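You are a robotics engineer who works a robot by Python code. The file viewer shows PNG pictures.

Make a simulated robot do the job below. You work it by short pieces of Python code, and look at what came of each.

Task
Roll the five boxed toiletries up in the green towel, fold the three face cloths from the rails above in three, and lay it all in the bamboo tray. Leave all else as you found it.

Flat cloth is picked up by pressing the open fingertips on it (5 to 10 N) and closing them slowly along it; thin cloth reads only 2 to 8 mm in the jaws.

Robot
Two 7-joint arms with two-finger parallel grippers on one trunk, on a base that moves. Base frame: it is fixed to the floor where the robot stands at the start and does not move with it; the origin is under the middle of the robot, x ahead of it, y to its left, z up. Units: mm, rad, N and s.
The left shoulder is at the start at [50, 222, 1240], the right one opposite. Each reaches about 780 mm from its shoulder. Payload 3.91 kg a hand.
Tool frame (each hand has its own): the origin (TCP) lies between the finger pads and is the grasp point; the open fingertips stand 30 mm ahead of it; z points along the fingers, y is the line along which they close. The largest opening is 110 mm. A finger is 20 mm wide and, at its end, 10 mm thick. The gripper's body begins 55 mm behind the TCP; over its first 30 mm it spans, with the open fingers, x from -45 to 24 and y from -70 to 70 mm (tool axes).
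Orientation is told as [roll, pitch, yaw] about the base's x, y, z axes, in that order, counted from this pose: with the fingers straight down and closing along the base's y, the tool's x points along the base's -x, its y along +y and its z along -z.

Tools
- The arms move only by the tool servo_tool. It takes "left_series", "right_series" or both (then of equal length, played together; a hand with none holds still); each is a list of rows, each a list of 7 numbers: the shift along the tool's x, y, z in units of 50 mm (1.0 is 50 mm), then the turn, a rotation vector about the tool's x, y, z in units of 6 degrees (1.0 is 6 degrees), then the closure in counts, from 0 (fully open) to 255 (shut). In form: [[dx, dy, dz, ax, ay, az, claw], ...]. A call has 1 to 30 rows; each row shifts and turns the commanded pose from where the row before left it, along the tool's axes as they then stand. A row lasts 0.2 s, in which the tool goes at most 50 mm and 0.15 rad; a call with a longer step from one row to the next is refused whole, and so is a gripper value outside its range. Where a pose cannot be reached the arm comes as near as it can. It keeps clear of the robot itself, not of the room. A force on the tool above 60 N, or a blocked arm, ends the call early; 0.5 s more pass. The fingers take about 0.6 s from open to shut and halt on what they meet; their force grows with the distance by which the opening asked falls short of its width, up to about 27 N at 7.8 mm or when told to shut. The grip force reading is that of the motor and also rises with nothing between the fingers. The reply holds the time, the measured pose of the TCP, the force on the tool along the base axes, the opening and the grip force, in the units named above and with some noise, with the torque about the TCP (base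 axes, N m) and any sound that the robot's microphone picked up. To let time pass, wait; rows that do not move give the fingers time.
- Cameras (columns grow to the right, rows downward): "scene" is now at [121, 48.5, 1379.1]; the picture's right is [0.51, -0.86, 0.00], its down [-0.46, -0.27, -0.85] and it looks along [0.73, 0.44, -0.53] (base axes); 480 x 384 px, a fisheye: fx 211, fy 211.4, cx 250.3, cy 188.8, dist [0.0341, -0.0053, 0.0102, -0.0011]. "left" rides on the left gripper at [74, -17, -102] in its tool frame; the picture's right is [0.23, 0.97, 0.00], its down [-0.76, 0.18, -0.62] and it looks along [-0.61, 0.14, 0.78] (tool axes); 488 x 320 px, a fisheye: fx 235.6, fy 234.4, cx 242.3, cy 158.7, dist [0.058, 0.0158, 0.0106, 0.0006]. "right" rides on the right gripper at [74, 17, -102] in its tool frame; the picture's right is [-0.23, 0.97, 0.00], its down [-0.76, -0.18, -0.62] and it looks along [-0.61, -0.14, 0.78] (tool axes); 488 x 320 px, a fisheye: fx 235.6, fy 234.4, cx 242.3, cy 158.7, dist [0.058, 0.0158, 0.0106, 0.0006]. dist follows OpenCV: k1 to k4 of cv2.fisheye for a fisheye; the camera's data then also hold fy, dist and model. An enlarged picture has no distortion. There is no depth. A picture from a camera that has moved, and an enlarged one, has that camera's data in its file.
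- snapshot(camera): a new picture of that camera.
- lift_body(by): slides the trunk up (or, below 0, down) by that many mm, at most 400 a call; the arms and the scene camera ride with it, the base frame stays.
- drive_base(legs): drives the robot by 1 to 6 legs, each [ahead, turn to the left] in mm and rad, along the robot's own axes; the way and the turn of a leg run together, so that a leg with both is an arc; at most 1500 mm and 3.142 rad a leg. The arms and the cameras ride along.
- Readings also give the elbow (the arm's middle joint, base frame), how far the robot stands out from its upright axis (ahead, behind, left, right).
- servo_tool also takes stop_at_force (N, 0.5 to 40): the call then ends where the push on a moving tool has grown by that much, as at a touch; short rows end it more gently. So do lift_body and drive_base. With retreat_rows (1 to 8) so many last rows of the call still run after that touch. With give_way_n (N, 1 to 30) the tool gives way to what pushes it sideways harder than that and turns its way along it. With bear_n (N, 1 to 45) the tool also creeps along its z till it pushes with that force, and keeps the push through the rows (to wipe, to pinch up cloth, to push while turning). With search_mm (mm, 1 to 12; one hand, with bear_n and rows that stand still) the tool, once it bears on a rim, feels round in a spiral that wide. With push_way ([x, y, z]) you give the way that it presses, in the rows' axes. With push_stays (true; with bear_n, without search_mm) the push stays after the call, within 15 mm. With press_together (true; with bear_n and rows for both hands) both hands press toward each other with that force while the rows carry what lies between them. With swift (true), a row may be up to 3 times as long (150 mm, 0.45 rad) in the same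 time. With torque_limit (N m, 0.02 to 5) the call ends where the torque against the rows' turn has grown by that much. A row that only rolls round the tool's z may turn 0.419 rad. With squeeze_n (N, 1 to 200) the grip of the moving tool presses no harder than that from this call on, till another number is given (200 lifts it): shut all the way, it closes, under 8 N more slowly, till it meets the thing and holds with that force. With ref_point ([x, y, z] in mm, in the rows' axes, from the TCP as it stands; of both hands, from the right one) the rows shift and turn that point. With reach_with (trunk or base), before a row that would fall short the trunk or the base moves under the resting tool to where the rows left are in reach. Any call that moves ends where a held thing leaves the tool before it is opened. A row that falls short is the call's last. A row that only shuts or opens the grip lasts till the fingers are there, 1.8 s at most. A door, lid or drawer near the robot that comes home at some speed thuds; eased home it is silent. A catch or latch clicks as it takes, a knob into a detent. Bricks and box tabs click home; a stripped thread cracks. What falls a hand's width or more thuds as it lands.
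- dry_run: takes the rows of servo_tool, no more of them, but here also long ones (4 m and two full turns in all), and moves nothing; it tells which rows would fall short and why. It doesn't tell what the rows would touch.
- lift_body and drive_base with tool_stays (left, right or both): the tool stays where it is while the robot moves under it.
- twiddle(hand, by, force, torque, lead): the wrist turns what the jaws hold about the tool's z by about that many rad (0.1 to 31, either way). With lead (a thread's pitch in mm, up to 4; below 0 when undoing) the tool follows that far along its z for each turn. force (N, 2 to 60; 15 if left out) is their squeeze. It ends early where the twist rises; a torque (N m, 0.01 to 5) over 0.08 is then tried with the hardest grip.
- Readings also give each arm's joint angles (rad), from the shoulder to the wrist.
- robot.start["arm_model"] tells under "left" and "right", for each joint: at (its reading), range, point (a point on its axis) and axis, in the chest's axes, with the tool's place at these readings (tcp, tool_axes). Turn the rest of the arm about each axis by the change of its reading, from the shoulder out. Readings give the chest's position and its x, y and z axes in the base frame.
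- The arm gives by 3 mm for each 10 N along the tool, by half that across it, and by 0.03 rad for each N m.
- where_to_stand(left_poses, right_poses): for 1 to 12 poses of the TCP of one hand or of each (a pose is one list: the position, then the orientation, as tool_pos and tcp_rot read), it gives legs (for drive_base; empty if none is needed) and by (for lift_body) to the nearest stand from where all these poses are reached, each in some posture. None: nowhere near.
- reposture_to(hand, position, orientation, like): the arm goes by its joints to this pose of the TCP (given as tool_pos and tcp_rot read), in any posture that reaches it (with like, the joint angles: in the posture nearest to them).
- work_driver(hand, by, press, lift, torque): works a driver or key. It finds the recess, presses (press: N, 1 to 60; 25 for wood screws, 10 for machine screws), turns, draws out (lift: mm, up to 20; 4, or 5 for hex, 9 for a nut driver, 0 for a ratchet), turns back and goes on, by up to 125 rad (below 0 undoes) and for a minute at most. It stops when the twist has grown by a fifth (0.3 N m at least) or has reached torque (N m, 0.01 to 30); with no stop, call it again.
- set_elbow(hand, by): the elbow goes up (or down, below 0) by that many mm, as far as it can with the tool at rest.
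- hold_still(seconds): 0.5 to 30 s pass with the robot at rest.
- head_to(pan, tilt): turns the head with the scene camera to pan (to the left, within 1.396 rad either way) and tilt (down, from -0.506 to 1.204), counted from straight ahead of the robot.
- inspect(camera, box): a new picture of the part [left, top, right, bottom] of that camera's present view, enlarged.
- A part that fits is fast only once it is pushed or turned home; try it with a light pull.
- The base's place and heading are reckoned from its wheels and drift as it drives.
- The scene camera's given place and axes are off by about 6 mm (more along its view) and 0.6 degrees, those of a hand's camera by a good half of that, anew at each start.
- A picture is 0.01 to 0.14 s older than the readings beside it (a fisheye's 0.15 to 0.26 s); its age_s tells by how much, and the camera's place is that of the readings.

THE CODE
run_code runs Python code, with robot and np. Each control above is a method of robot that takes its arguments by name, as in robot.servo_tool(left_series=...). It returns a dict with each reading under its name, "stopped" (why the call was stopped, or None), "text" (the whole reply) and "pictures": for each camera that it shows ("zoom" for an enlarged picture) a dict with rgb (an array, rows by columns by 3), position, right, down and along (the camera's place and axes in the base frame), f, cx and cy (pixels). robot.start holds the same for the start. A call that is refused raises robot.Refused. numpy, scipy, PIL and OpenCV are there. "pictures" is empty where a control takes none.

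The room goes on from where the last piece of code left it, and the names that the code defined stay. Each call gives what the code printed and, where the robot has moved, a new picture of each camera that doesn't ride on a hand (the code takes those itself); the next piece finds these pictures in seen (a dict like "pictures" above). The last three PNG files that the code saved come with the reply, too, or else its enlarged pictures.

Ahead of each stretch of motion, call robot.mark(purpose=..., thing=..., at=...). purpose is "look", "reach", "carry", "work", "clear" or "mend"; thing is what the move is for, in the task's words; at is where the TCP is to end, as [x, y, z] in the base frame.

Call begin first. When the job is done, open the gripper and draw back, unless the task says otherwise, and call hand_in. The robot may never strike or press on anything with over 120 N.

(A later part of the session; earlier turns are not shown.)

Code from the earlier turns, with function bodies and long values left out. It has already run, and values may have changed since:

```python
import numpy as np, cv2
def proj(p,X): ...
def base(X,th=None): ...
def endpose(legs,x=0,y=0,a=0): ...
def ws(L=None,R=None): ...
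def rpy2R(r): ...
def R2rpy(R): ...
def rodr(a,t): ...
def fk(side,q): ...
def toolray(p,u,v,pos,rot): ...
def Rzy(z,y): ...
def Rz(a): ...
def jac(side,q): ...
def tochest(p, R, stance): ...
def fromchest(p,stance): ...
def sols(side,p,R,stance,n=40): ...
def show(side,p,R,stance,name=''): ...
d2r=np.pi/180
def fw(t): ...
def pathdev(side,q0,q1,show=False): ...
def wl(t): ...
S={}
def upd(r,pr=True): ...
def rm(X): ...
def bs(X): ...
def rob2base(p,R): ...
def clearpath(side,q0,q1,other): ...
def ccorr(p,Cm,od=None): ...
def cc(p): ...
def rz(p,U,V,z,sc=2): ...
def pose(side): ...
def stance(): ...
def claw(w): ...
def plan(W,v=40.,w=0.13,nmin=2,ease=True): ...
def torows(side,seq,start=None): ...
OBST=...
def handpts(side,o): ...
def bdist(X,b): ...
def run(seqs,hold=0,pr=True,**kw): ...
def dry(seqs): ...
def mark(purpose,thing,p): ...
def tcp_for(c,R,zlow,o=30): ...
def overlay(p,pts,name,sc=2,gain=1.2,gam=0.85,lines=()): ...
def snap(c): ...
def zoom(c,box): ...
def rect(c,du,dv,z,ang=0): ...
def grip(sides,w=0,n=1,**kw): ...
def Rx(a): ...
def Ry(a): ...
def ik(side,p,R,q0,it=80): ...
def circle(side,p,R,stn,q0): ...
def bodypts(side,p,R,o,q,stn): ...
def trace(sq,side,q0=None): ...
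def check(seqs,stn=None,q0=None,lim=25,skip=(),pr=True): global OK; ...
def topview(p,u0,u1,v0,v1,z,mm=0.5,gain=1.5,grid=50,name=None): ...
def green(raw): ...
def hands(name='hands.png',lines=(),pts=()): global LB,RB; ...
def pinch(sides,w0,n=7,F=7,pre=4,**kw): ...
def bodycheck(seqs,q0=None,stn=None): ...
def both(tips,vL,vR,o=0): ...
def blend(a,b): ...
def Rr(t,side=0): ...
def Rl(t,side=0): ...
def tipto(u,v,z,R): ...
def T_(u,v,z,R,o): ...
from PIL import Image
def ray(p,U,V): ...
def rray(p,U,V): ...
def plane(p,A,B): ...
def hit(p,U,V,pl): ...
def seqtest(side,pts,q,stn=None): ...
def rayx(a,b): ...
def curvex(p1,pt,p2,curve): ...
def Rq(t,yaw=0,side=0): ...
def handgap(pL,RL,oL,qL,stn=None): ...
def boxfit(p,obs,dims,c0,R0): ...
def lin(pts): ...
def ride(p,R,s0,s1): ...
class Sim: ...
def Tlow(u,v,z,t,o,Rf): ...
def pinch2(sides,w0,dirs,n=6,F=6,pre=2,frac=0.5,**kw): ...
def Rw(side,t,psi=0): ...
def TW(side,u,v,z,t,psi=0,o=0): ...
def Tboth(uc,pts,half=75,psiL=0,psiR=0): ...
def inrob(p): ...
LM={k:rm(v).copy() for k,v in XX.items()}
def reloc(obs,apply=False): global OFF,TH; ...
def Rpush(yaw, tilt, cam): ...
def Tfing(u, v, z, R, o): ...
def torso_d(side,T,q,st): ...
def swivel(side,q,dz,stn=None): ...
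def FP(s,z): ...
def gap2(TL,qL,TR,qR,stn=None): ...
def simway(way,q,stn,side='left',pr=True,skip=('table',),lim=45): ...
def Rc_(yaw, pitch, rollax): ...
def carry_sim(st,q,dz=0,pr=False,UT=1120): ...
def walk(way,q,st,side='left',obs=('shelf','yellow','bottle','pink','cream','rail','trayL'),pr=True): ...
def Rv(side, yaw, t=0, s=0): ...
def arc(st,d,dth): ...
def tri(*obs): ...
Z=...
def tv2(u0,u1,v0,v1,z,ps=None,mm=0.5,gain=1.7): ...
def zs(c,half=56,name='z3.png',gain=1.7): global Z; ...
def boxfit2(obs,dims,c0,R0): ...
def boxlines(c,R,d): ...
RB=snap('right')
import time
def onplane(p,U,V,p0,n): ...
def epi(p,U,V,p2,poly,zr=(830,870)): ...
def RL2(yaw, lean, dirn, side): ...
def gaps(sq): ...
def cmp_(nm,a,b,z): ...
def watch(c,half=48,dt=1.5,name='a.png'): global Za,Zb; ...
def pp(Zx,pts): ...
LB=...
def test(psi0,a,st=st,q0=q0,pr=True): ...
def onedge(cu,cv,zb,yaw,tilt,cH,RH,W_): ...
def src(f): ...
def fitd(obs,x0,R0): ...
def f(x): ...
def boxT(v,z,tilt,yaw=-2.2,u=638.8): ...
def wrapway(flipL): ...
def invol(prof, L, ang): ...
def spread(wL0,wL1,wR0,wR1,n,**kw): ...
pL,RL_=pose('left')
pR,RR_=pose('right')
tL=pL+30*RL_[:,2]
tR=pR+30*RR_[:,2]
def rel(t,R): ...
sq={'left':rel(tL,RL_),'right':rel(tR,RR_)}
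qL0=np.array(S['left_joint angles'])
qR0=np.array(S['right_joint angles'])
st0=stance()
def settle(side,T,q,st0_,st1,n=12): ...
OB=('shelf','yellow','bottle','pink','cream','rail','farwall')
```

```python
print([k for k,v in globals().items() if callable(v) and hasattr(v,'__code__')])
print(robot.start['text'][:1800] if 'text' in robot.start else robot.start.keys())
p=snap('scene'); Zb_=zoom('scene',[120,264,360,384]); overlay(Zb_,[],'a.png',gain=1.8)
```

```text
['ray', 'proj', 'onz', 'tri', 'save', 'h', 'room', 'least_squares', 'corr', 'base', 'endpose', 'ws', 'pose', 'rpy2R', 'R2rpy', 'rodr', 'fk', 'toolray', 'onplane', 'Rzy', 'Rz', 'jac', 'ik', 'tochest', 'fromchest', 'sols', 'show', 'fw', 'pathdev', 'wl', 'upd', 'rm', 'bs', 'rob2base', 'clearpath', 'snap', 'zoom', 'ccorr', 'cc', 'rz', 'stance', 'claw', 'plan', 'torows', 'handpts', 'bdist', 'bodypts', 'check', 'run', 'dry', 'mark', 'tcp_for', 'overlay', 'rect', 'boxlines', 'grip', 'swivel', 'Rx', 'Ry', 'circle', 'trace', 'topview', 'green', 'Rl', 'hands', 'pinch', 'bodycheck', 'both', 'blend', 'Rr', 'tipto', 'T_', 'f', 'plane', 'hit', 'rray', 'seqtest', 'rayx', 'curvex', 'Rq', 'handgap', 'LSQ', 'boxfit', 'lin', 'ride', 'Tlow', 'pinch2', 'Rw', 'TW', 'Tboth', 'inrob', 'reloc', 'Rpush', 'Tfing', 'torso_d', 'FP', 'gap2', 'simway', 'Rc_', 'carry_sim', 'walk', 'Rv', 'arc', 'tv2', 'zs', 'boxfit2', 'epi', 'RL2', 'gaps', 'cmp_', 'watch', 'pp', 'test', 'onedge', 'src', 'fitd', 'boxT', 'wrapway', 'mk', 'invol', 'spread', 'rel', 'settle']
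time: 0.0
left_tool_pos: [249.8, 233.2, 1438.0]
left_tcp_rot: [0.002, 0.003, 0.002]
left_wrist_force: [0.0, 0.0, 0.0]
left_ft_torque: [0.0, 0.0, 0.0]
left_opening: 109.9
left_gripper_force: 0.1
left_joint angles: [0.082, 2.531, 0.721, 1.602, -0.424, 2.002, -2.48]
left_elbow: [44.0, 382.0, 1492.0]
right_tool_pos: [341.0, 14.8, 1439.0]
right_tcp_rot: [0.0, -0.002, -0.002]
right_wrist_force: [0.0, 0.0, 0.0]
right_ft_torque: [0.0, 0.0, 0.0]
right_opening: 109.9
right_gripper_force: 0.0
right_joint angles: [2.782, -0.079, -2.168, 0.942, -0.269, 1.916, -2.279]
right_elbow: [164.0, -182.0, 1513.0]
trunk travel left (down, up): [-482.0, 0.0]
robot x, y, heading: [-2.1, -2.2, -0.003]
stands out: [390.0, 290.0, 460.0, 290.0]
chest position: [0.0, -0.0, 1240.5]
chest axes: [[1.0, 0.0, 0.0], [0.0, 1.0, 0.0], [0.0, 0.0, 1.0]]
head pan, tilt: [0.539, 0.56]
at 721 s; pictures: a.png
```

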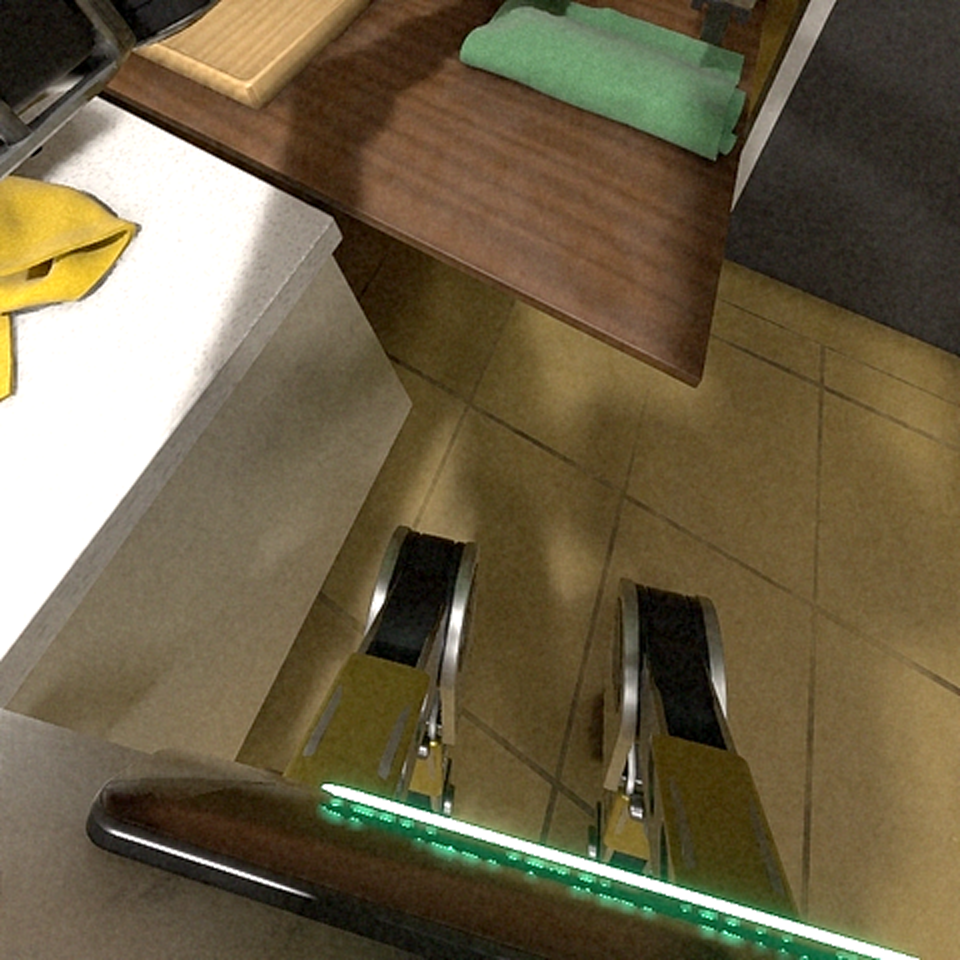

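```python
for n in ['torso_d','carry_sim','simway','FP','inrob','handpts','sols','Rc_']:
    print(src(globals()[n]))
def inb(X,st=None):
    st=st or stance(); return tochest(X,np.eye(3),(st[0],st[1],st[2],0))[0].round()
for z in(400,500): print(z,[inb(rz(Zb_,U,V,z)).tolist() for U,V in[(398,528),(478,542),(620,578),(715,597),(285,775),(800,915)]])
print('cabinet corner floor',rz(Zb_,412,404,0).round(),rz(Zb_,238,760,0).round(),'top',rz(Zb_,342,236,828).round())
```

```text
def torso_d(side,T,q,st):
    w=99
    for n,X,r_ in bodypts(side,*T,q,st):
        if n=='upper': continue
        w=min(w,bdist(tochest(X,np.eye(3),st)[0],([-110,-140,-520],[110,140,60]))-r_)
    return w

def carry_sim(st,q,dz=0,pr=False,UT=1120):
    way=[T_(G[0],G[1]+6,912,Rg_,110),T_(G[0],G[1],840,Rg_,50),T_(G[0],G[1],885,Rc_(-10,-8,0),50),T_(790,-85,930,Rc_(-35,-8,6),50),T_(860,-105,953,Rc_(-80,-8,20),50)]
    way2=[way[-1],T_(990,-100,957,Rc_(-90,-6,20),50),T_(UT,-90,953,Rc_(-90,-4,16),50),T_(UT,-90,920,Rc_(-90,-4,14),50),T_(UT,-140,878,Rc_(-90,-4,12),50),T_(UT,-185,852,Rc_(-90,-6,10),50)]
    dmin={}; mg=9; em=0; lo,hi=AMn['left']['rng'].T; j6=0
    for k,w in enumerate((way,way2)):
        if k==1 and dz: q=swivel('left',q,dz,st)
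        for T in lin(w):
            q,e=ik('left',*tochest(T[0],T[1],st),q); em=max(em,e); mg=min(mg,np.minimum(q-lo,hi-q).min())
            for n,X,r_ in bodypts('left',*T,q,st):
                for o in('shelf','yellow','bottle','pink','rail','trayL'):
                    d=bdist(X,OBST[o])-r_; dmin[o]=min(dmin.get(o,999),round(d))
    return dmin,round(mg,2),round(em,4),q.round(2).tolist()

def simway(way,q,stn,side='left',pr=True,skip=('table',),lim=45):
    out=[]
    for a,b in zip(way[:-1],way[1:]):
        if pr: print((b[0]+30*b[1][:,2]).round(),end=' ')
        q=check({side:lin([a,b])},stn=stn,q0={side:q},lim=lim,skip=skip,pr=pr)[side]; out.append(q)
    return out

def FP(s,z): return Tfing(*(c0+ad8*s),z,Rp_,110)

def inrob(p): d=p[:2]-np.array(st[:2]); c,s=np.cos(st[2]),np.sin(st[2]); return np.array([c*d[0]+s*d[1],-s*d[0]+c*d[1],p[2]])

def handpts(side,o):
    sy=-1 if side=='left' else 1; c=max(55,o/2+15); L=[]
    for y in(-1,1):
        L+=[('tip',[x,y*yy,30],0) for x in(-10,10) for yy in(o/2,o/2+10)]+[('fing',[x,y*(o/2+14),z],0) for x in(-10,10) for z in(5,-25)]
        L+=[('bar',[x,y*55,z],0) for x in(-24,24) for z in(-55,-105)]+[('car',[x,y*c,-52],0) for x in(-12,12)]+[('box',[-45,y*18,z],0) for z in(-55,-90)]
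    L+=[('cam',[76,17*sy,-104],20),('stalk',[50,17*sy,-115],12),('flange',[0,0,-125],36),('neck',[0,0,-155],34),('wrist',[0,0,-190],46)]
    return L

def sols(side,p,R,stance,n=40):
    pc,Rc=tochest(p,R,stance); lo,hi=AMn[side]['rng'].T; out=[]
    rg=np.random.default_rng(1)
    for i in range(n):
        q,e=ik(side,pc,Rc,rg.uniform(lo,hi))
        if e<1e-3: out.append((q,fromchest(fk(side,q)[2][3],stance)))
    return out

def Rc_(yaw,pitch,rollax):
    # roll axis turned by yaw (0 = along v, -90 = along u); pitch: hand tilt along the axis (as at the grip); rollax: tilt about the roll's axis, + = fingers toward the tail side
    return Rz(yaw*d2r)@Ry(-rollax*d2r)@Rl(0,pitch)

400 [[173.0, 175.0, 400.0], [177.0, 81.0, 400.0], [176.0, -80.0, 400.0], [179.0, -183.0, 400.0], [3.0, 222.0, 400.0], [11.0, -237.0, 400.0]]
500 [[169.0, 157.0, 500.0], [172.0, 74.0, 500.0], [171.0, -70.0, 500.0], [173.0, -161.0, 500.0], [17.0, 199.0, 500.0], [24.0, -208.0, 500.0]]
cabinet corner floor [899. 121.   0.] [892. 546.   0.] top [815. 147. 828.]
at 721 s; pictures: none, as the robot has not moved
```

```python
stB=arc(st0,101,0.157); print(np.round(stB,2))
def RH(side,sv,su,yaw=-90):
    # jaws along v; fingers leaning by sv toward -v and by su toward +u
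    return Rx(-sv*d2r)@Ry(-su*d2r)@Rv(side,yaw)
print(RH('right',10,15)[:,2])
TL0=pose('left')+(0,); TR0=pose('right')+(0,)
for st in(stB,arc(st0,108,0.21)):
  print('=====',np.round(st,2),'corner',inb(np.array([518,123,830.]),st))
  qL=settle('left',TL0,qL0,st0,st); qR=settle('right',TR0,qR0,st0,st)
  for yaw in(-180,0):
    Rt=Rv('left',yaw); print('tray yaw',yaw)
    walk([TL0,T_(880,-100,910,Rv('left',(yaw-90)/2),30),T_(974.5,-40,895,Rt,30),T_(974.5,-40,850,Rt,30),T_(830,-40,850,Rt,30)],qL,st,'left',obs=OB)
  print('carry L')
  walk([TL0,T_(788,-102,832,RH('left',0,0),0),T_(790,-110,900,RH('left',0,0),0),T_(1107,-150,900,RH('left',6,4),0),T_(1107,-200,843,RH('left',8,4),0)],qL,st,'left',obs=OB)
  for su in(10,18):
    print('carry R',su)
    walk([TR0,T_(567,-98,832,RH('right',0,su),0),T_(567,-110,900,RH('right',0,su),0),T_(886,-150,900,RH('right',6,su),0),T_(886,-200,843,RH('right',8,su),0)],qR,st,'right',obs=OB)
```

```text
[ 569.18  297.73   -1.15 1163.9 ]
[ 0.26 -0.17 -0.95]
===== [ 569.18  297.73   -1.15 1163.9 ] corner [ 139. -118.  830.]
tray yaw -180
   [ 880. -100.  910.] m 0.31 J 6 e 0.0 [1.31, 0.5, -1.3, 1.52, 1.33, -1.7, -1.8] [1014.  154. 1098.] {'cream': (49, 'bar'), 'pink': (56, 'bar'), 'shelf': (46, 'upper')}
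   [974. -40. 895.] m 0.24 J 7 e 0.0 [1.28, 0.82, -1.32, 1.65, 1.37, -1.62, -2.76] [1064.  234. 1105.] {'shelf': (-10, 'elbow'), 'bottle': (59, 'elbow')}
   [974. -40. 850.] m 0.23 J 7 e 0.0 [1.2, 0.8, -1.36, 1.61, 1.32, -1.52, -2.77] [1060.  235. 1088.] {'shelf': (-3, 'elbow'), 'bottle': (61, 'elbow')}
   [830. -40. 850.] m 0.32 J 7 e 0.0 [1.19, 0.56, -1.41, 1.8, 1.24, -1.6, -2.35] [1021.  177. 1068.] {'shelf': (12, 'elbow'), 'bottle': (67, 'elbow')}
tray yaw 0
   [ 880. -100.  910.] m 0.2 J 6 e 0.0 [1.19, 0.46, -1.12, 1.52, 1.21, -1.81, -0.27] [1003.  154. 1069.] {'cream': (49, 'bar'), 'pink': (56, 'bar'), 'shelf': (58, 'upper')}
   [974. -40. 895.] m 0.2 J 6 e 0.0 [1.04, 0.74, -0.99, 1.65, 1.2, -1.8, 0.33] [1049.  233. 1058.] {'shelf': (29, 'upper')}
   [974. -40. 850.] m 0.26 J 6 e 0.0 [0.97, 0.74, -1.02, 1.61, 1.14, -1.7, 0.31] [1044.  239. 1042.] {'shelf': (34, 'upper')}
   [830. -40. 850.] m 0.21 J 6 e 0.0 [0.95, 0.49, -1.11, 1.8, 1.06, -1.8, 0.7] [ 998.  188. 1013.] {'shelf': (44, 'upper'), 'yellow': (66, 'elbow')}
carry L
   [ 788. -102.  832.] m 0.38 J 6 e 0.0 [1.13, 0.29, -1.33, 1.48, 1.14, -1.63, -0.86] [ 961.  129. 1043.] {'cream': (58, 'bar'), 'pink': (68, 'bar')}
   [ 790. -110.  900.] m 0.25 J 6 e 0.0 [1.24, 0.28, -1.26, 1.5, 1.23, -1.75, -0.85] [ 964.  116. 1074.] {}
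   [1107. -150.  900.] m 0.27 J 6 e 0.0 [1.36, 0.5, -1.21, 0.76, 1.21, -1.49, -1.77] [1016.  151. 1113.] {'cream': (66, 'bar'), 'pink': (45, 'bar'), 'shelf': (37, 'upper')}
   [1107. -200.  843.] m 0.01 J 2 e 1.698 [-1.14, 2.56, 1.09, 0.04, 2.71, -2.0, -2.99] [1026.  186. 1263.] {'pink': (21, 'wrist'), 'rail': (59, 'wrist'), 'shelf': (42, 'upper'), 'farwall': (67, 'fore')}
carry R 10
   [567. -98. 832.] m 0.38 J 4 e 0.0 [1.29, 0.96, -1.68, 2.14, 1.24, -1.2, 0.06] [ 247.  -96. 1110.] {'cream': (56, 'bar')}
   [ 567. -110.  900.] m 0.35 J 4 e 0.0 [1.43, 0.99, -1.58, 2.17, 1.43, -1.33, 0.03] [ 241.  -98. 1138.] {}
   [ 886. -150.  900.] m 0.25 J 2 e 0.0 [1.46, -0.15, -1.57, 0.89, 1.39, -1.33, -0.11] [ 564.  -76. 1133.] {'cream': (47, 'bar'), 'rail': (67, 'fore'), 'pink': (45, 'bar')}
   [ 886. -200.  843.] m 0.13 J 2 e 0.0 [1.36, -0.27, -1.59, 0.49, 1.38, -1.2, -0.36] [ 590.  -49. 1106.] {'pink': (20, 'bar'), 'cream': (26, 'wrist'), 'rail': (61, 'wrist')}
carry R 18
   [567. -98. 832.] m 0.34 J 4 e 0.0 [1.24, 1.07, -1.66, 2.17, 1.22, -1.04, 0.0] [ 219.  -80. 1110.] {'cream': (57, 'bar')}
   [ 567. -110.  900.] m 0.3 J 4 e 0.0 [1.39, 1.1, -1.57, 2.21, 1.42, -1.17, -0.04] [ 213.  -80. 1136.] {}
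   [ 886. -150.  900.] m 0.36 J 4 e 0.0 [1.44, -0.02, -1.56, 1.08, 1.35, -1.2, -0.04] [ 532.  -96. 1125.] {'cream': (44, 'bar'), 'pink': (45, 'bar'), 'rail': (68, 'fore')}
   [ 886. -200.  843.] m 0.31 J 2 e 0.0 [1.34, -0.1, -1.58, 0.79, 1.34, -1.08, -0.26] [ 548.  -81. 1097.] {'pink': (21, 'bar'), 'cream': (19, 'wrist'), 'rail': (64, 'wrist')}
===== [ 574.21  292.13   -1.1  1163.9 ] corner [ 125. -127.  830.]
tray yaw -180
   [ 880. -100.  910.] m 0.31 J 6 e 0.0 [1.32, 0.42, -1.31, 1.49, 1.32, -1.7, -1.81] [1012.  155. 1098.] {'cream': (49, 'bar'), 'pink': (56, 'bar'), 'shelf': (46, 'upper')}
   [974. -40. 895.] m 0.24 J 7 e 0.0 [1.29, 0.74, -1.34, 1.63, 1.37, -1.62, -2.76] [1064.  234. 1104.] {'shelf': (-9, 'elbow'), 'bottle': (59, 'elbow')}
   [974. -40. 850.] m 0.23 J 7 e 0.0 [1.22, 0.73, -1.38, 1.59, 1.31, -1.53, -2.78] [1060.  235. 1087.] {'shelf': (-2, 'elbow'), 'bottle': (61, 'elbow')}
   [830. -40. 850.] m 0.32 J 7 e 0.0 [1.2, 0.49, -1.42, 1.77, 1.24, -1.6, -2.36] [1019.  178. 1067.] {'shelf': (13, 'elbow'), 'bottle': (68, 'elbow')}
tray yaw 0
   [ 880. -100.  910.] m 0.2 J 6 e 0.0 [1.2, 0.38, -1.14, 1.49, 1.19, -1.81, -0.28] [1001.  155. 1069.] {'cream': (49, 'bar'), 'pink': (56, 'bar'), 'shelf': (58, 'upper')}
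   [974. -40. 895.] m 0.19 J 6 e 0.0 [1.06, 0.67, -1.0, 1.63, 1.18, -1.81, 0.32] [1046.  233. 1054.] {'shelf': (31, 'upper')}
   [974. -40. 850.] m 0.24 J 6 e 0.0 [0.99, 0.66, -1.04, 1.59, 1.12, -1.71, 0.3] [1041.  239. 1037.] {'shelf': (36, 'upper')}
   [830. -40. 850.] m 0.19 J 6 e 0.0 [0.96, 0.42, -1.12, 1.77, 1.04, -1.82, 0.68] [ 994.  190. 1010.] {'shelf': (46, 'upper'), 'yellow': (63, 'elbow')}
carry L
   [ 788. -102.  832.] m 0.38 J 6 e 0.0 [1.13, 0.22, -1.35, 1.45, 1.13, -1.63, -0.88] [ 959.  131. 1043.] {'cream': (58, 'bar'), 'pink': (68, 'bar')}
   [ 790. -110.  900.] m 0.25 J 6 e 0.0 [1.24, 0.21, -1.27, 1.47, 1.22, -1.75, -0.86] [ 961.  118. 1074.] {}
   [1107. -150.  900.] m 0.27 J 6 e 0.0 [1.37, 0.42, -1.22, 0.71, 1.2, -1.49, -1.78] [1012.  150. 1115.] {'cream': (66, 'bar'), 'pink': (45, 'bar'), 'shelf': (37, 'upper')}
   [1107. -200.  843.] m 0.01 J 2 e 1.744 [-1.14, 2.56, 1.11, 0.04, 2.73, -2.0, -2.99] [1037.  205. 1263.] {'pink': (21, 'wrist'), 'rail': (59, 'wrist'), 'shelf': (34, 'upper'), 'farwall': (52, 'fore')}
carry R 10
   [567. -98. 832.] m 0.31 J 4 e 0.0 [1.28, 1.06, -1.69, 2.21, 1.21, -1.19, 0.1] [ 248. -106. 1115.] {'cream': (56, 'bar')}
   [ 567. -110.  900.] m 0.27 J 4 e 0.0 [1.43, 1.1, -1.6, 2.24, 1.42, -1.32, 0.06] [ 241. -106. 1142.] {}
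   [ 886. -150.  900.] m 0.33 J 4 e 0.0 [1.47, -0.03, -1.58, 1.04, 1.38, -1.34, -0.01] [ 561. -103. 1133.] {'cream': (47, 'bar'), 'rail': (53, 'fore'), 'pink': (45, 'bar')}
   [ 886. -200.  843.] m 0.3 J 2 e 0.0 [1.37, -0.1, -1.61, 0.76, 1.35, -1.21, -0.21] [ 575.  -87. 1105.] {'pink': (20, 'bar'), 'cream': (26, 'wrist'), 'rail': (61, 'wrist')}
carry R 18
   [567. -98. 832.] m 0.27 J 4 e 0.0 [1.24, 1.17, -1.69, 2.24, 1.19, -1.01, 0.04] [ 221.  -88. 1117.] {'cream': (57, 'bar')}
   [ 567. -110.  900.] m 0.23 J 4 e 0.0 [1.39, 1.21, -1.59, 2.28, 1.4, -1.16, -0.02] [ 213.  -86. 1141.] {}
   [ 886. -150.  900.] m 0.28 J 4 e 0.0 [1.44, 0.08, -1.57, 1.21, 1.33, -1.21, 0.05] [ 530. -119. 1126.] {'cream': (44, 'bar'), 'rail': (55, 'fore'), 'pink': (45, 'bar')}
   [ 886. -200.  843.] m 0.44 J 2 e 0.0 [1.35, 0.03, -1.6, 0.96, 1.31, -1.08, -0.15] [ 540. -108. 1098.] {'pink': (21, 'bar'), 'cream': (19, 'wrist'), 'rail': (64, 'wrist')}
at 721 s; pictures: none, as the robot has not moved
```

```python
qL=settle('left',TL0,qL0,st0,stB); qR=settle('right',TR0,qR0,st0,stB); print(qL.round(2),qR.round(2),fromchest(fk('left',qL)[2][3],stB).round())
for sv,su in((10,8),(14,8),(12,12)):
    print(sv,su); walk([TL0,T_(788,-102,832,RH('left',0,0),0),T_(790,-110,900,RH('left',0,0),0),T_(1096,-150,900,RH('left',sv-4,su),0),T_(1096,-200,843,RH('left',sv,su),0)],qL,stB,'left',obs=OB,pr=False)
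    q=walk([TL0,T_(790,-110,900,RH('left',0,0),0),T_(1096,-150,900,RH('left',sv-4,su),0)],qL,stB,'left',obs=OB,pr=False)
    walk([T_(1096,-150,900,RH('left',sv-4,su),0),T_(1096,-200,843,RH('left',sv,su),0)],q,stB,'left',obs=OB)
mark('reach','bamboo tray',tipto(974.5,-30,850,Rv('left',0)))
r=robot.drive_base(legs=[[101,0.157]],tool_stays='both'); upd(r); print(np.round(stance(),3))
```

```text
[ 1.24  0.23 -1.27  1.47  1.1  -1.6  -0.88] [ 1.49  0.83 -1.64  2.05  1.27 -1.51  0.12] [ 952.  107. 1075.]
10 8
   [1096. -200.  843.] m 0.31 J 4 e 0.0 [1.33, 0.23, -1.23, 0.35, 1.15, -1.24, -1.87] [ 956.  102. 1100.] {'pink': (23, 'bar'), 'rail': (65, 'wrist'), 'shelf': (52, 'upper')}
14 8
   [1096. -200.  843.] m 0.56 J 4 e 0.0 [1.28, 0.36, -1.22, 0.6, 1.13, -1.21, -1.75] [ 985.  128. 1088.] {'pink': (31, 'bar'), 'shelf': (41, 'upper')}
12 12
   [1096. -200.  843.] m 0.56 J 4 e 0.0 [1.29, 0.34, -1.26, 0.6, 1.07, -1.23, -1.69] [ 979.  122. 1090.] {'pink': (26, 'bar'), 'shelf': (45, 'upper')}
t=727.8 stopped=stopped in leg 1: the robot was blocked (base on something outside, left, 0.15 m up); the commanded pose is now the measured one base=[259.5, 566.7, -0.541] chest z=1164.1
left: p=[ 776.26 -151.07  932.4 ] z=[-0.01, -0.2, -0.98] y=[-0.03, -0.98, 0.2] F=[-1.88  0.97  0.1 ] open=24.3 gf=0.0 elbow=[ 950.  112. 1074.]
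     q=[1.24, 0.24, -1.26, 1.45, 1.09, -1.6, -0.89]
right: p=[ 575.76 -153.59  932.3 ] z=[-0.0, -0.2, -0.98] y=[0.03, 0.98, -0.2] F=[ 0.03  1.08 -0.1 ] open=27.0 gf=0.0 elbow=[ 290. -114. 1144.]
     q=[1.49, 0.8, -1.63, 2.01, 1.27, -1.5, 0.1]
  | stops so far: 3 | stopped in leg 1: the robot was blocked (base on something outside, left, 0.15 m up); the commanded pose is now the measured one
[ 566.24  304.74   -1.16 1164.1 ]
at 728 s; pictures: scene
```

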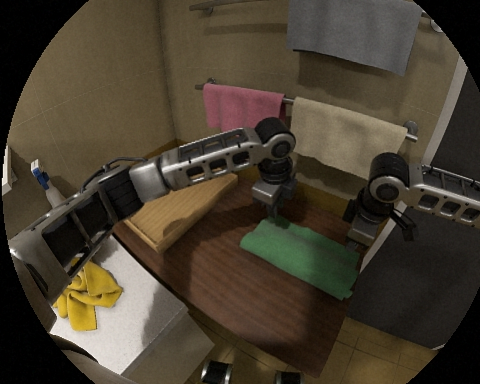

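```python
ps=snap('scene'); ims=[]; ZZ={}
for k in ['table NL','tray NL top','tray NR top','counter','rail','rail far']:
    uv=proj(cc(ps),bs(LM[k]))[0]; u0=min(max(uv[0],20),460); v0=min(max(uv[1],20),364)
    z=zoom('scene',[u0-20,v0-20,u0+20,v0+20]); ZZ[k]=z; im=overlay(z,[LM[k]],None,sc=1,gain=1.8); ims.append(im); print(k,im.shape,proj(cc(z),bs(LM[k]))[0].round(1))
Image.fromarray(np.vstack([np.hstack(ims[:3]),np.hstack(ims[3:])])).save('a.png')
```

```text
table NL (480, 480, 3) [241.9 347.2]
tray NL top (480, 480, 3) [258.  229.9]
tray NR top (480, 480, 3) [243.6 247. ]
counter (480, 480, 3) [260.5 220.6]
rail (480, 480, 3) [223.7 255.2]
rail far (480, 480, 3) [258.  260.6]
at 728 s; pictures: a.png
```

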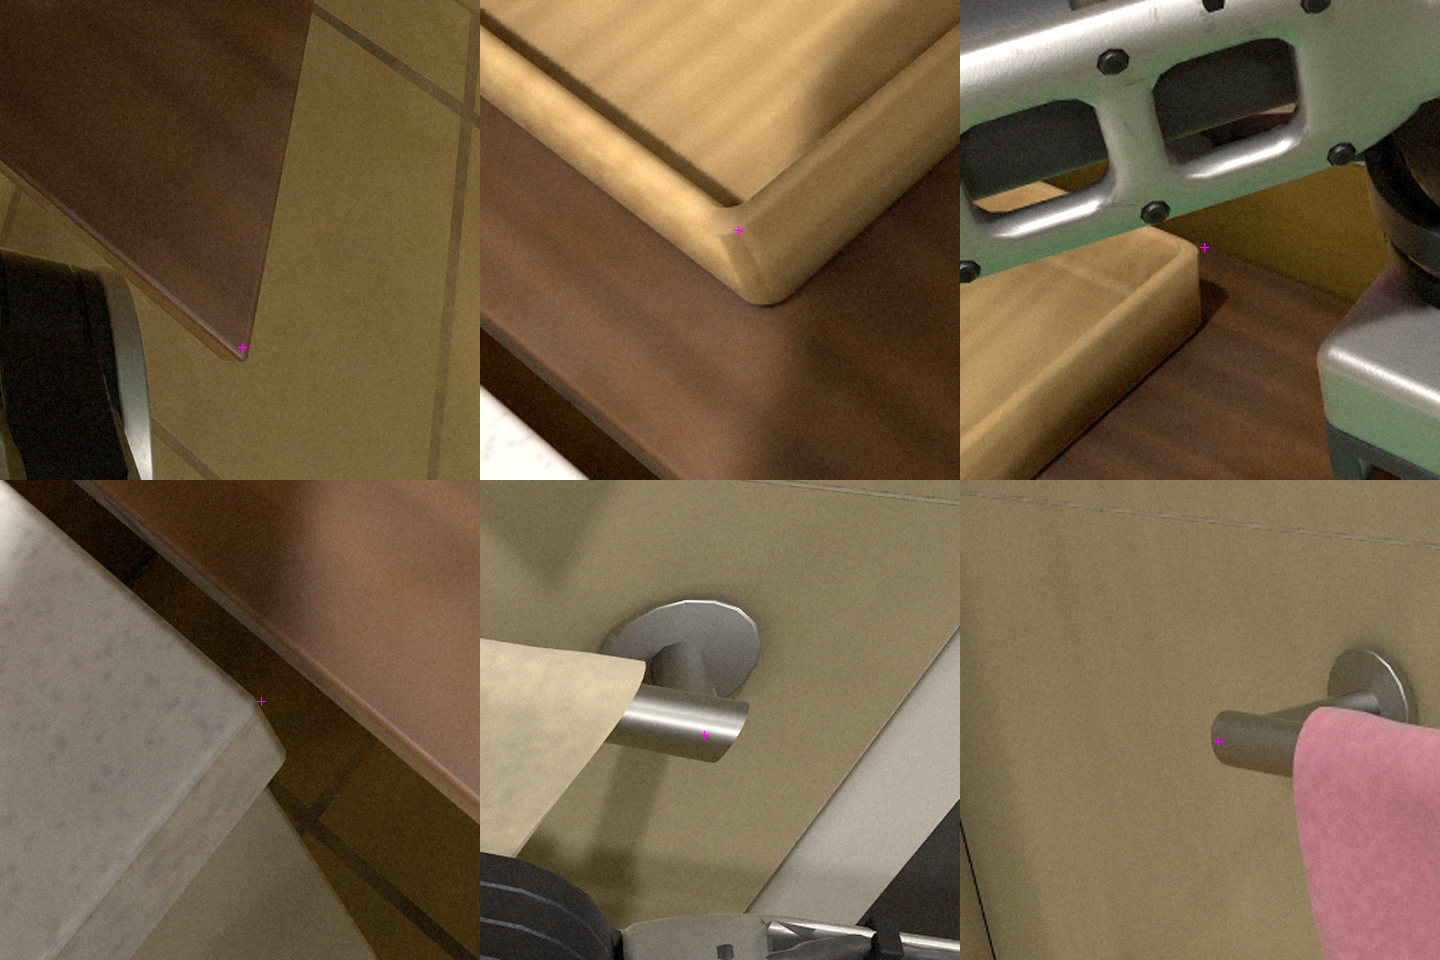

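```python
Rt=Rv('left',0); RRs=RH('right',0,10,-92)
WL=[T_(870,-100,912,Rv('left',-50),30),T_(965,-36,905,Rv('left',-4),34),T_(975,-30,886,Rt,36)]
WR=[T_(572,-135,903,RH('right',6,4,-92),60),T_(568,-108,903,RH('right',1,9,-92),100),T_(567,-101,897,RRs,110)]
sq=plan({'left':WL,'right':WR},v=[35,35,18],w=0.13); r_=check(sq,lim=45); g=gaps(sq); print(g); bodycheck(sq)
if OK and g[0]>12:
    mark('reach','bamboo tray',tipto(975,-30,850,Rt)); run(sq,hold=1)
    time.sleep(0.3); hands(lines=[[(971,82,870),(970,-262,870)],[(980,73,870),(979,-253,870)]])
```

```text
left rows 15 ikerr 0.0 margin 0.18 J 6 q [1.01, 0.77, -0.97, 1.66, 1.19, -1.78, 0.32] elbow [1047.  245. 1054.]
     {('tip', 'trayN'): (20.6, 14), ('elbow', 'shelf'): (32.3, 12), ('upper', 'shelf'): (31.1, 12)}
right rows 15 ikerr 0.0001 margin 0.36 J 4 q [1.41, 0.97, -1.57, 2.16, 1.41, -1.34, 0.07] elbow [ 241.  -91. 1134.]
     {}
(117, 'box', 'box')
  torso left {}
  torso right {}
t=731.9 stopped=None base=[260.9, 561.2, -0.537] chest z=1164.8
left: p=[975.72 -31.71 915.6 ] z=[-0.0, 0.0, -1.0] y=[1.0, 0.0, 0.0] F=[0.24 0.69 0.2 ] open=36.2 gf=0.1 elbow=[1048.  243. 1058.]
     q=[1.03, 0.77, -1.0, 1.65, 1.2, -1.77, 0.32]
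right: p=[ 562.82 -102.28  926.1 ] z=[0.17, -0.0, -0.99] y=[0.03, 1.0, 0.0] F=[-0.53 -0.23  0.3 ] open=109.9 gf=0.1 elbow=[ 242.  -93. 1133.]
     q=[1.4, 0.97, -1.56, 2.16, 1.41, -1.34, 0.07]
  | left joints allow a turn about the tool's z of: [3.316, -2.793] | right joints allow a turn about the tool's z of: [2.967, -2.967] | stops so far: 3
   err {'left': [0.7, -1.7, -0.4], 'right': [1.0, -1.3, -0.4]}
at 732 s; pictures: scene, hands.png
```

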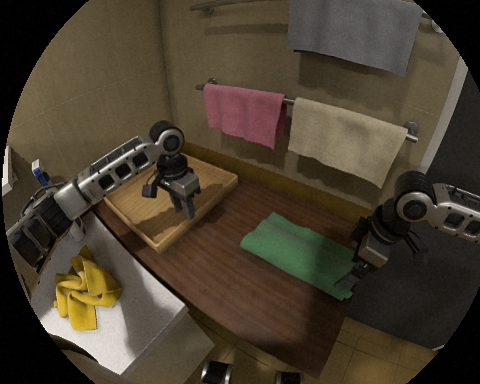

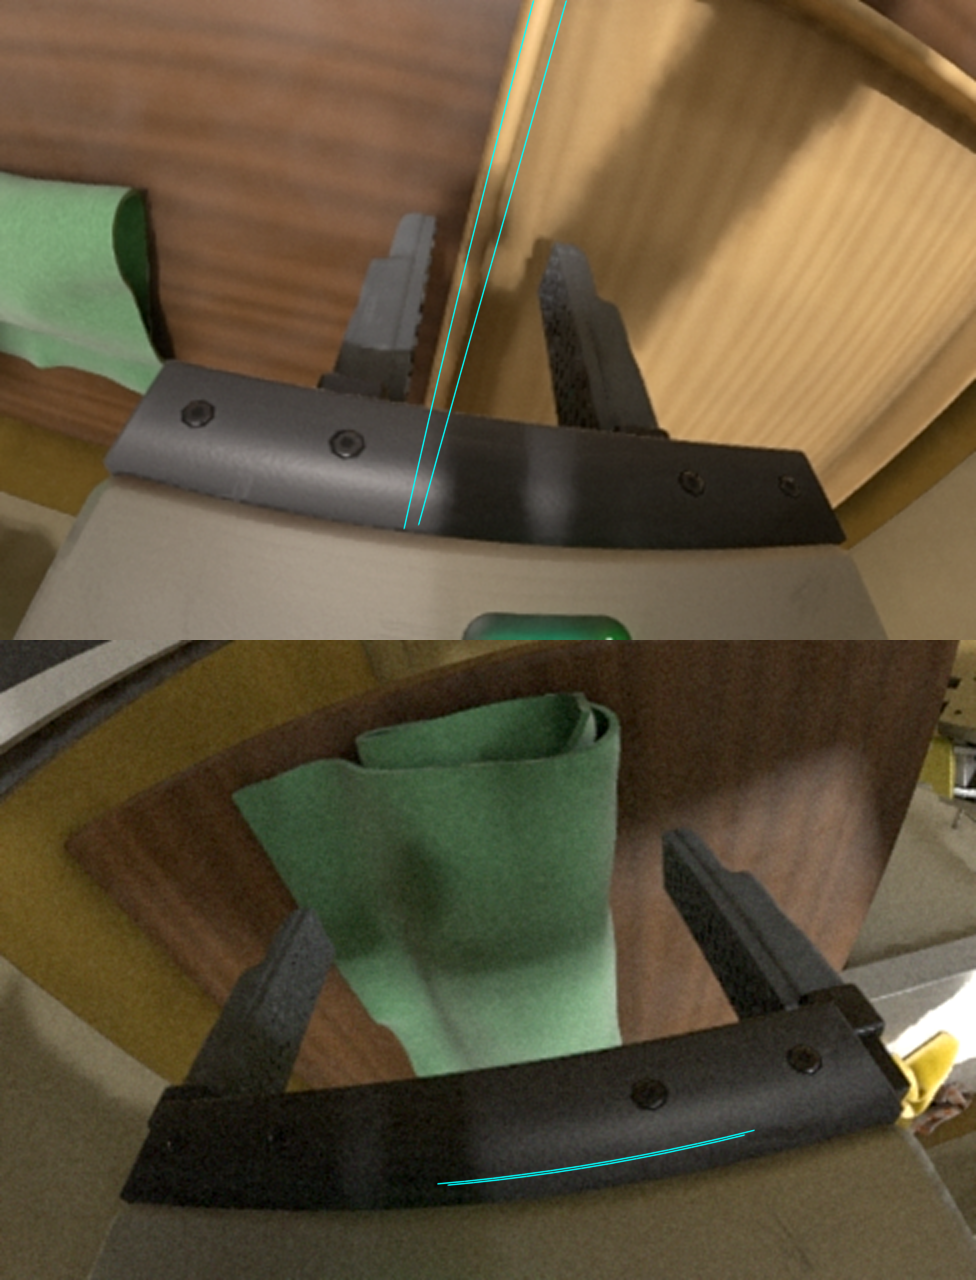

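```python
print(np.round(stance(),3))
ZH=zoom('left',[190,60,310,180]); overlay(ZH,[],'zh.png',gain=1.3,lines=[[(971,82,870),(970,-262,870)],[(980,73,870),(979,-253,870)]])
ZL=zoom('left',[0,70,120,200]); overlay(ZL,[],'a.png',gain=2.2);
```

```text
[ 566.88  303.05   -1.16 1164.8 ]
at 732 s; pictures: zh.png, a.png
```

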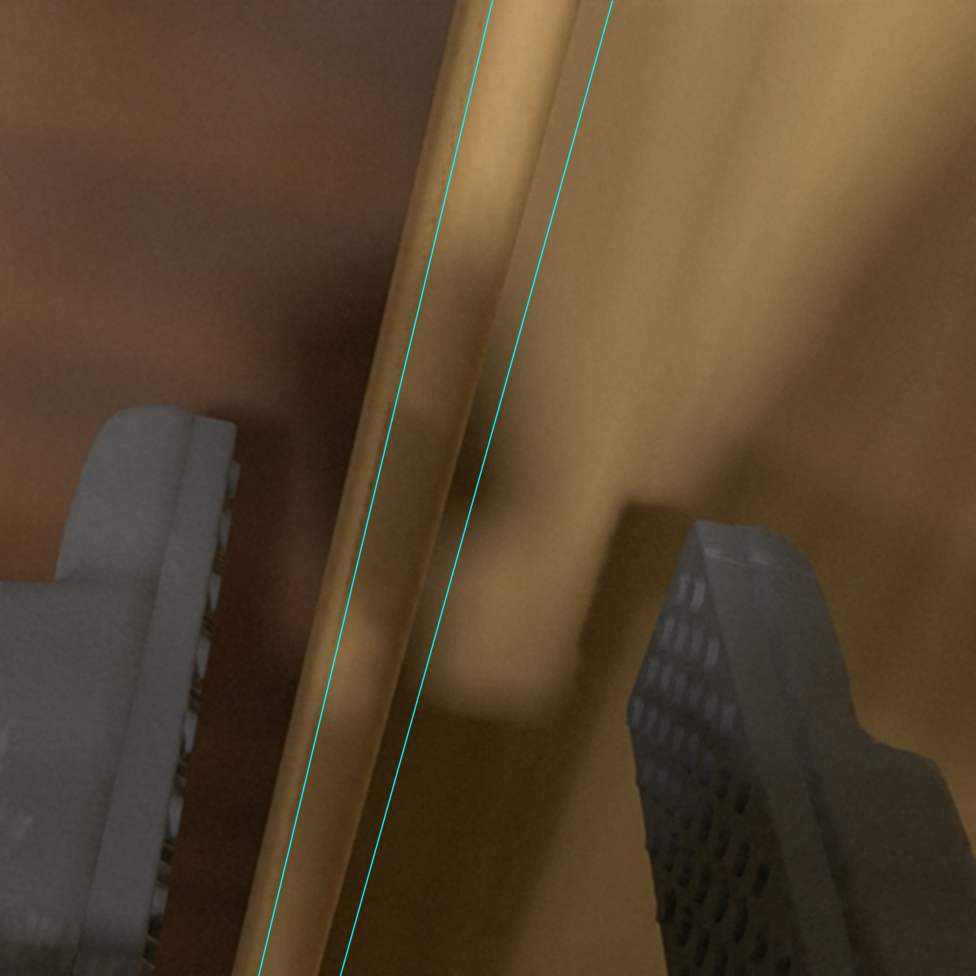

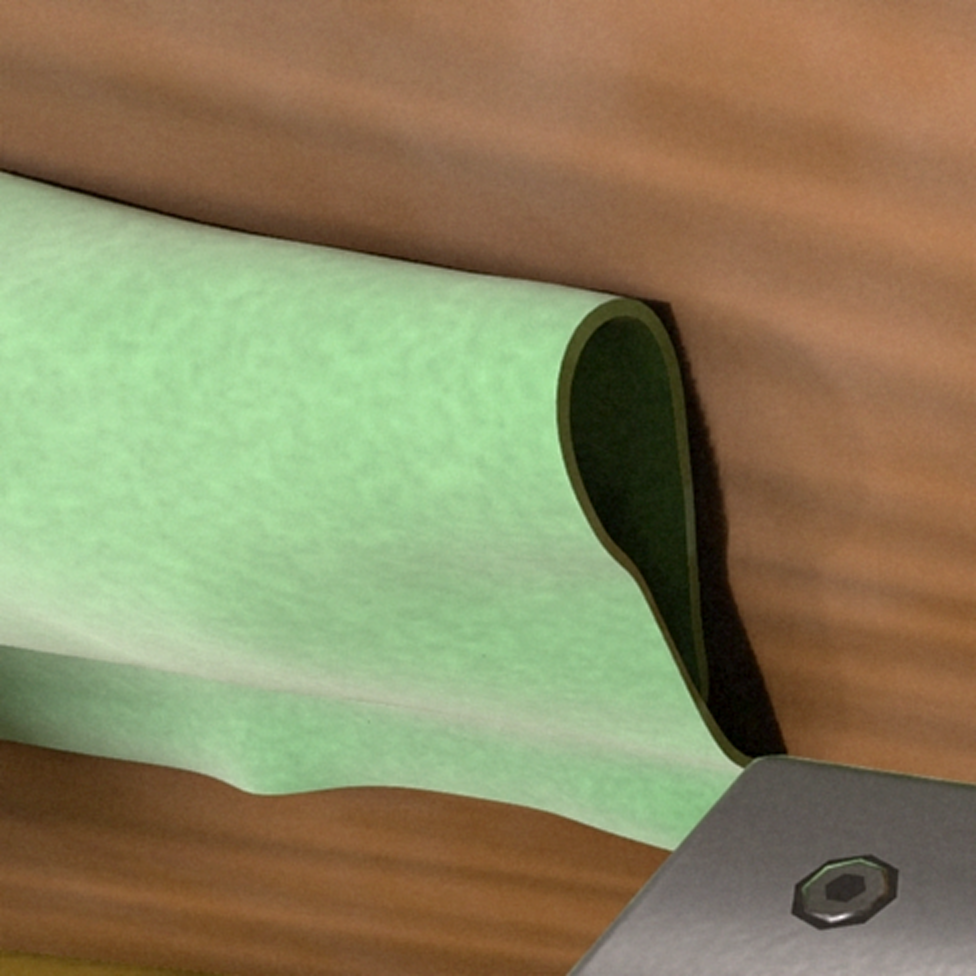

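```python
pL,RL_=pose('left'); f=lambda X:(RL_.T@(X-pL)).round(1).tolist()
print(f(onplane(ZH,237,424,pL+30*RL_[:,2],RL_[:,2])),f(onplane(ZH,697,520,pL+30*RL_[:,2],RL_[:,2])))
print(rz(ZH,345,488,868).round(1),rz(ZH,449,488,868).round(1))
sq=plan({'left':[T_(972,-31,868,Rt,34),T_(971.6,-31,851,Rt,26)]},v=14); check(sq,lim=35,skip=('trayN','table'))
mark('reach','bamboo tray',tipto(972,-31,851,Rt)); run(sq,pr=False)
r=grip(['left'],0,n=1,squeeze_n=200); upd(r)
```

```text
[7.7, -18.4, 30.0] [7.6, 20.2, 30.0]
[968.1 -36.9 868. ] [977.5 -34.8 868. ]
left rows 5 ikerr 0.0001 margin 0.25 J 6 q [0.97, 0.76, -1.03, 1.64, 1.15, -1.69, 0.32] elbow [1044.  247. 1044.]
     {('elbow', 'shelf'): (34.6, 0), ('upper', 'shelf'): (31.1, 0)}
t=734.1 stopped=None base=[260.8, 561.2, -0.537] chest z=1164.8
left: p=[971.67 -30.67 881.2 ] z=[-0.0, -0.0, -1.0] y=[1.0, -0.0, -0.0] F=[0.08 1.66 2.7 ] open=6.8 gf=27.5 elbow=[1044.  248. 1044.]
     q=[0.96, 0.76, -1.02, 1.64, 1.15, -1.69, 0.32]
right: p=[ 562.9  -102.34  926.1 ] z=[0.17, -0.0, -0.99] y=[0.03, 1.0, 0.0] F=[-0.65 -0.4   0.3 ] open=109.9 gf=0.1 elbow=[ 242.  -93. 1133.]
     q=[1.4, 0.97, -1.56, 2.16, 1.41, -1.34, 0.07]
  | left joints allow a turn about the tool's z of: [3.316, -2.793] | stops so far: 3
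at 734 s; pictures: scene
```

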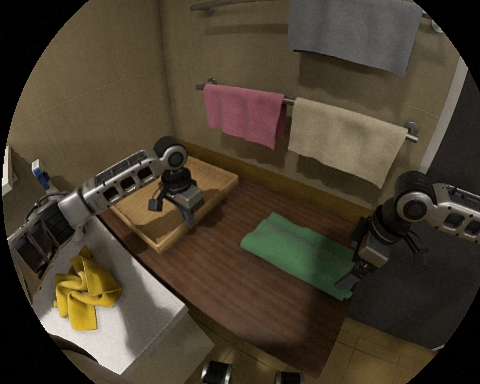

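```python
TRAYHOME=pose('left')
sq=plan({'left':[(np.array([827,-3,881.5]),Rt,0)]},v=18); r_=check(sq,lim=35,skip=('trayN','table','trayL'))
if OK:
    mark('carry','bamboo tray',sq['left'][-1][0]); run(sq,hold=1)
    time.sleep(0.3); zs((880,-70,850),half=85,name='z3.png',gain=1.5); hands()
```

```text
left rows 10 ikerr 0.0 margin 0.2 J 6 q [0.91, 0.57, -1.11, 1.94, 1.08, -1.81, 0.76] elbow [1009.  213. 1012.]
     {}
t=736.5 stopped=None base=[260.9, 561.2, -0.537] chest z=1165.1
left: p=[827.15  -3.67 881.3 ] z=[0.0, -0.0, -1.0] y=[1.0, 0.01, -0.0] F=[ 2.84 -0.67  1.4 ] open=6.8 gf=26.8 elbow=[1010.  213. 1014.]
     q=[0.92, 0.58, -1.12, 1.94, 1.08, -1.8, 0.77]
right: p=[ 563.04 -102.31  926.2 ] z=[0.17, -0.0, -0.99] y=[0.03, 1.0, 0.0] F=[-0.81 -0.28  0.4 ] open=109.9 gf=0.1 elbow=[ 242.  -93. 1133.]
     q=[1.4, 0.97, -1.56, 2.16, 1.41, -1.34, 0.07]
  | left joints allow a turn about the tool's z of: [3.84, -2.269] | stops so far: 3
   err {'left': [0.2, -0.7, -0.2]}
at 736 s; pictures: scene, z3.png, hands.png
```

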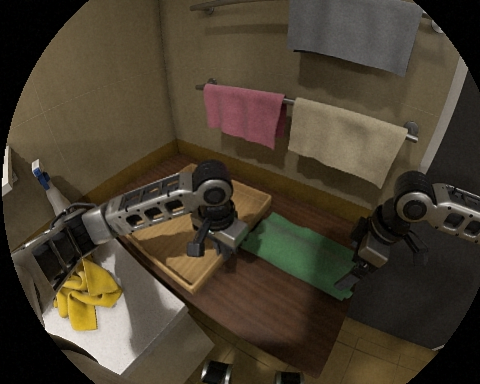

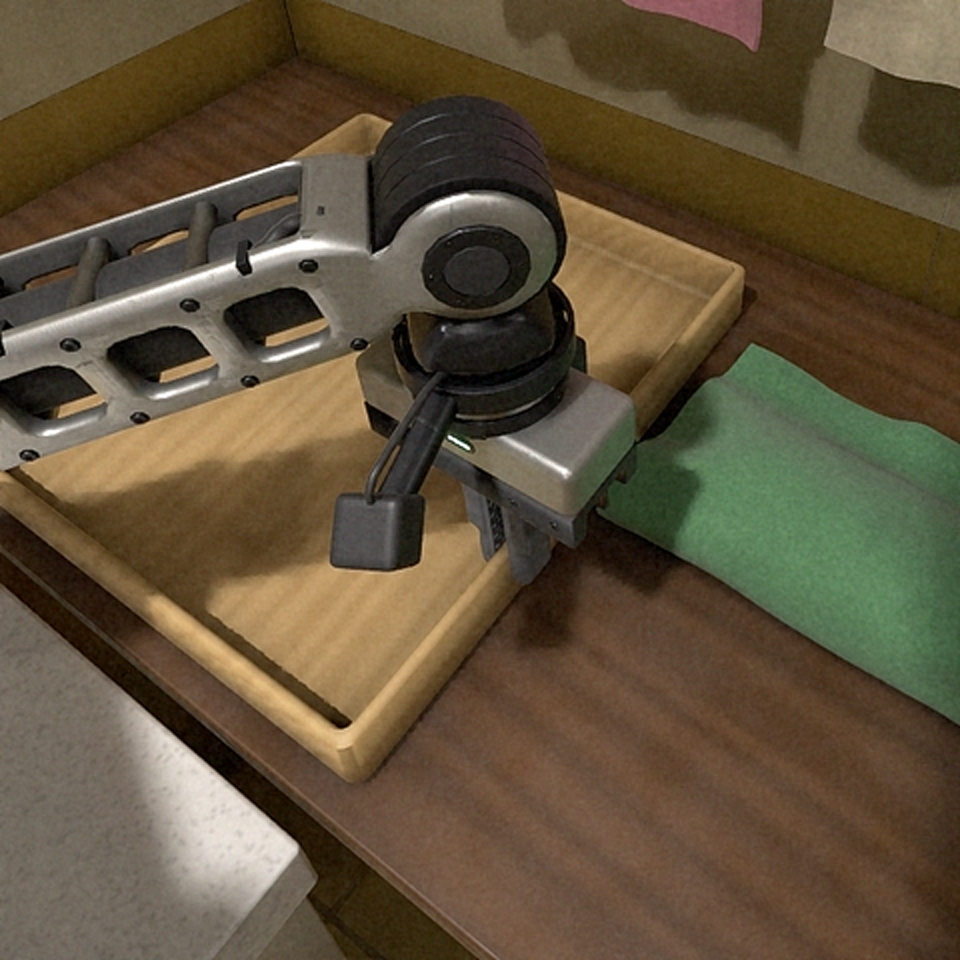

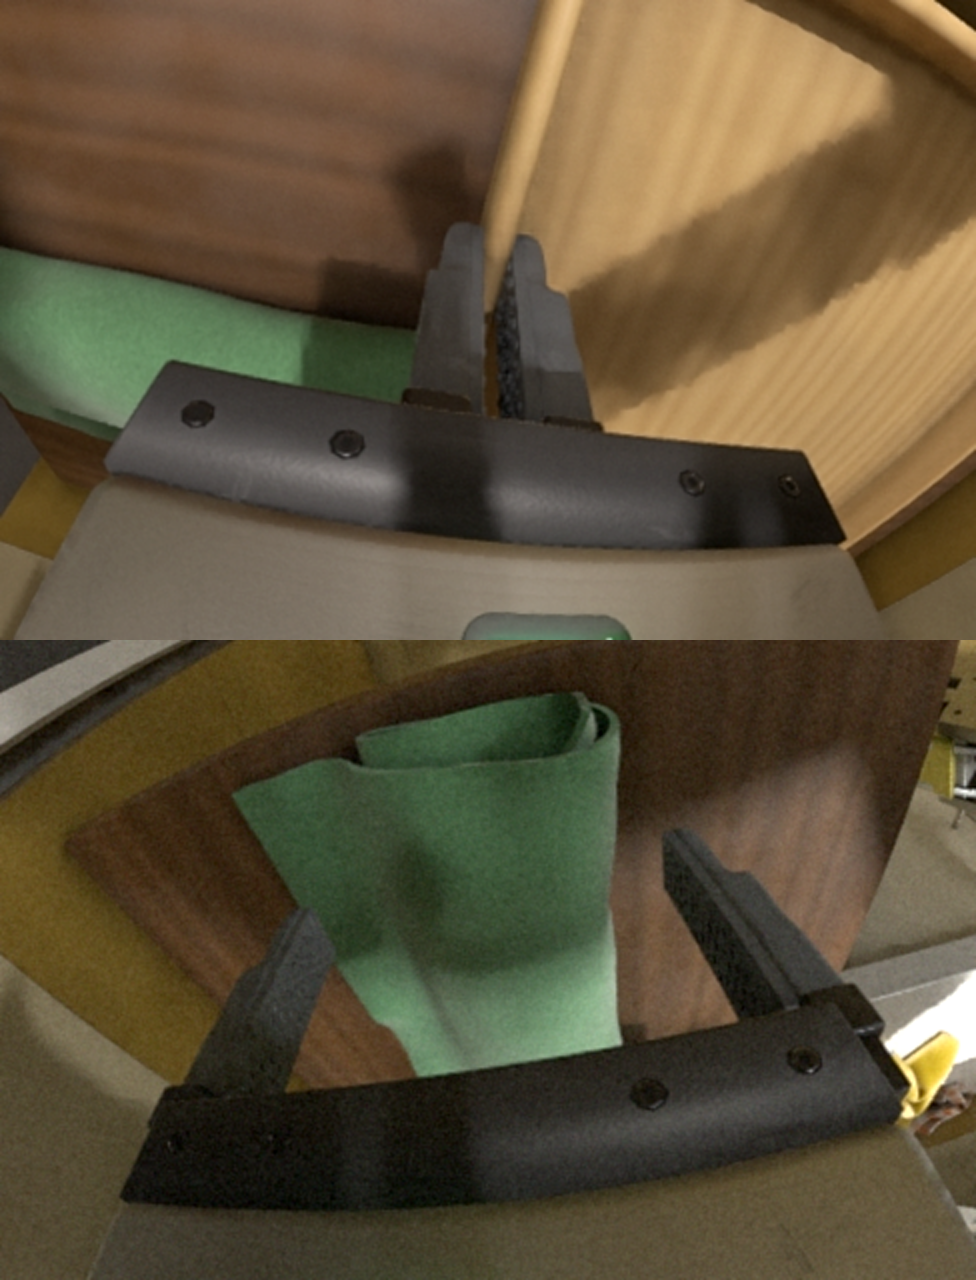

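```python
print('tray',rz(Z,342,744,870).round(1),rz(Z,746,267,870).round(1),rz(Z,360,113,870).round(1))
def settray(u0,v0):  # u0: outer front, v0: outer far(right) side
    OBST['trayN']=([u0,v0,830],[u0+9,v0+346,870]); OBST['trayL']=([u0,v0+337,830],[u0+331,v0+346,870]); OBST['trayR']=([u0,v0,830],[u0+331,v0+9,870]); OBST['trayF']=([u0+322,v0,830],[u0+331,v0+346,870])
settray(823,-236)
pL,RL_=pose('left'); tL=pL+30*RL_[:,2]
RLs=RH('left',0,0,-92)
run({'left':[(pL,RL_,18),(pL+[0,0,6],RL_,24)]},pr=False)
WL=[T_(tL[0],tL[1],886,Rt,30),T_(812,-50,905,Rv('left',-42),70),T_(790,-100,903,Rv('left',-85),108),T_(789,-104,893,RLs,110)]
sq=plan({'left':WL},v=[18,35,35,14],w=0.135); r_=check(sq,lim=30); g=gaps({'left':sq['left'],'right':[pose('right')+(110,)]*len(sq['left'])}); print(g)
if OK and g[0]>12:
    mark('reach','green towel roll',tipto(789,-104,832,RLs)); run(sq,hold=1)
    time.sleep(0.3); zs((690,-110,850),half=70,name='z3.png',gain=1.7); hands()
```

```text
tray [828.1 109.1 870. ] [ 829.9 -236.8  870. ] [1161.6 -229.4  870. ]
left rows 16 ikerr 0.0 margin 0.16 J 6 q [1.25, 0.3, -1.31, 1.51, 1.25, -1.71, -0.88] elbow [ 966.  122. 1079.]
     {('tip', 'trayN'): (7.5, 0)}
(145, 'box', 'box')
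t=741.1 stopped=None base=[260.8, 561.2, -0.537] chest z=1163.9
left: p=[ 789.28 -104.49  923.6 ] z=[0.0, 0.0, -1.0] y=[-0.03, -1.0, -0.0] F=[-1.39  0.99  1.8 ] open=109.6 gf=0.1 elbow=[ 968.  120. 1086.]
     q=[1.28, 0.3, -1.34, 1.51, 1.29, -1.69, -0.86]
right: p=[ 562.9  -102.34  926.1 ] z=[0.17, -0.0, -0.99] y=[0.03, 1.0, 0.0] F=[-0.04  0.64 -0.5 ] open=109.9 gf=0.1 elbow=[ 242.  -93. 1132.]
     q=[1.4, 0.97, -1.56, 2.16, 1.41, -1.34, 0.07]
  | left joints allow a turn about the tool's z of: [2.094, -4.014] | stops so far: 3
   err {'left': [0.3, -0.5, 0.6]}
at 741 s; pictures: scene, z3.png, hands.png
```

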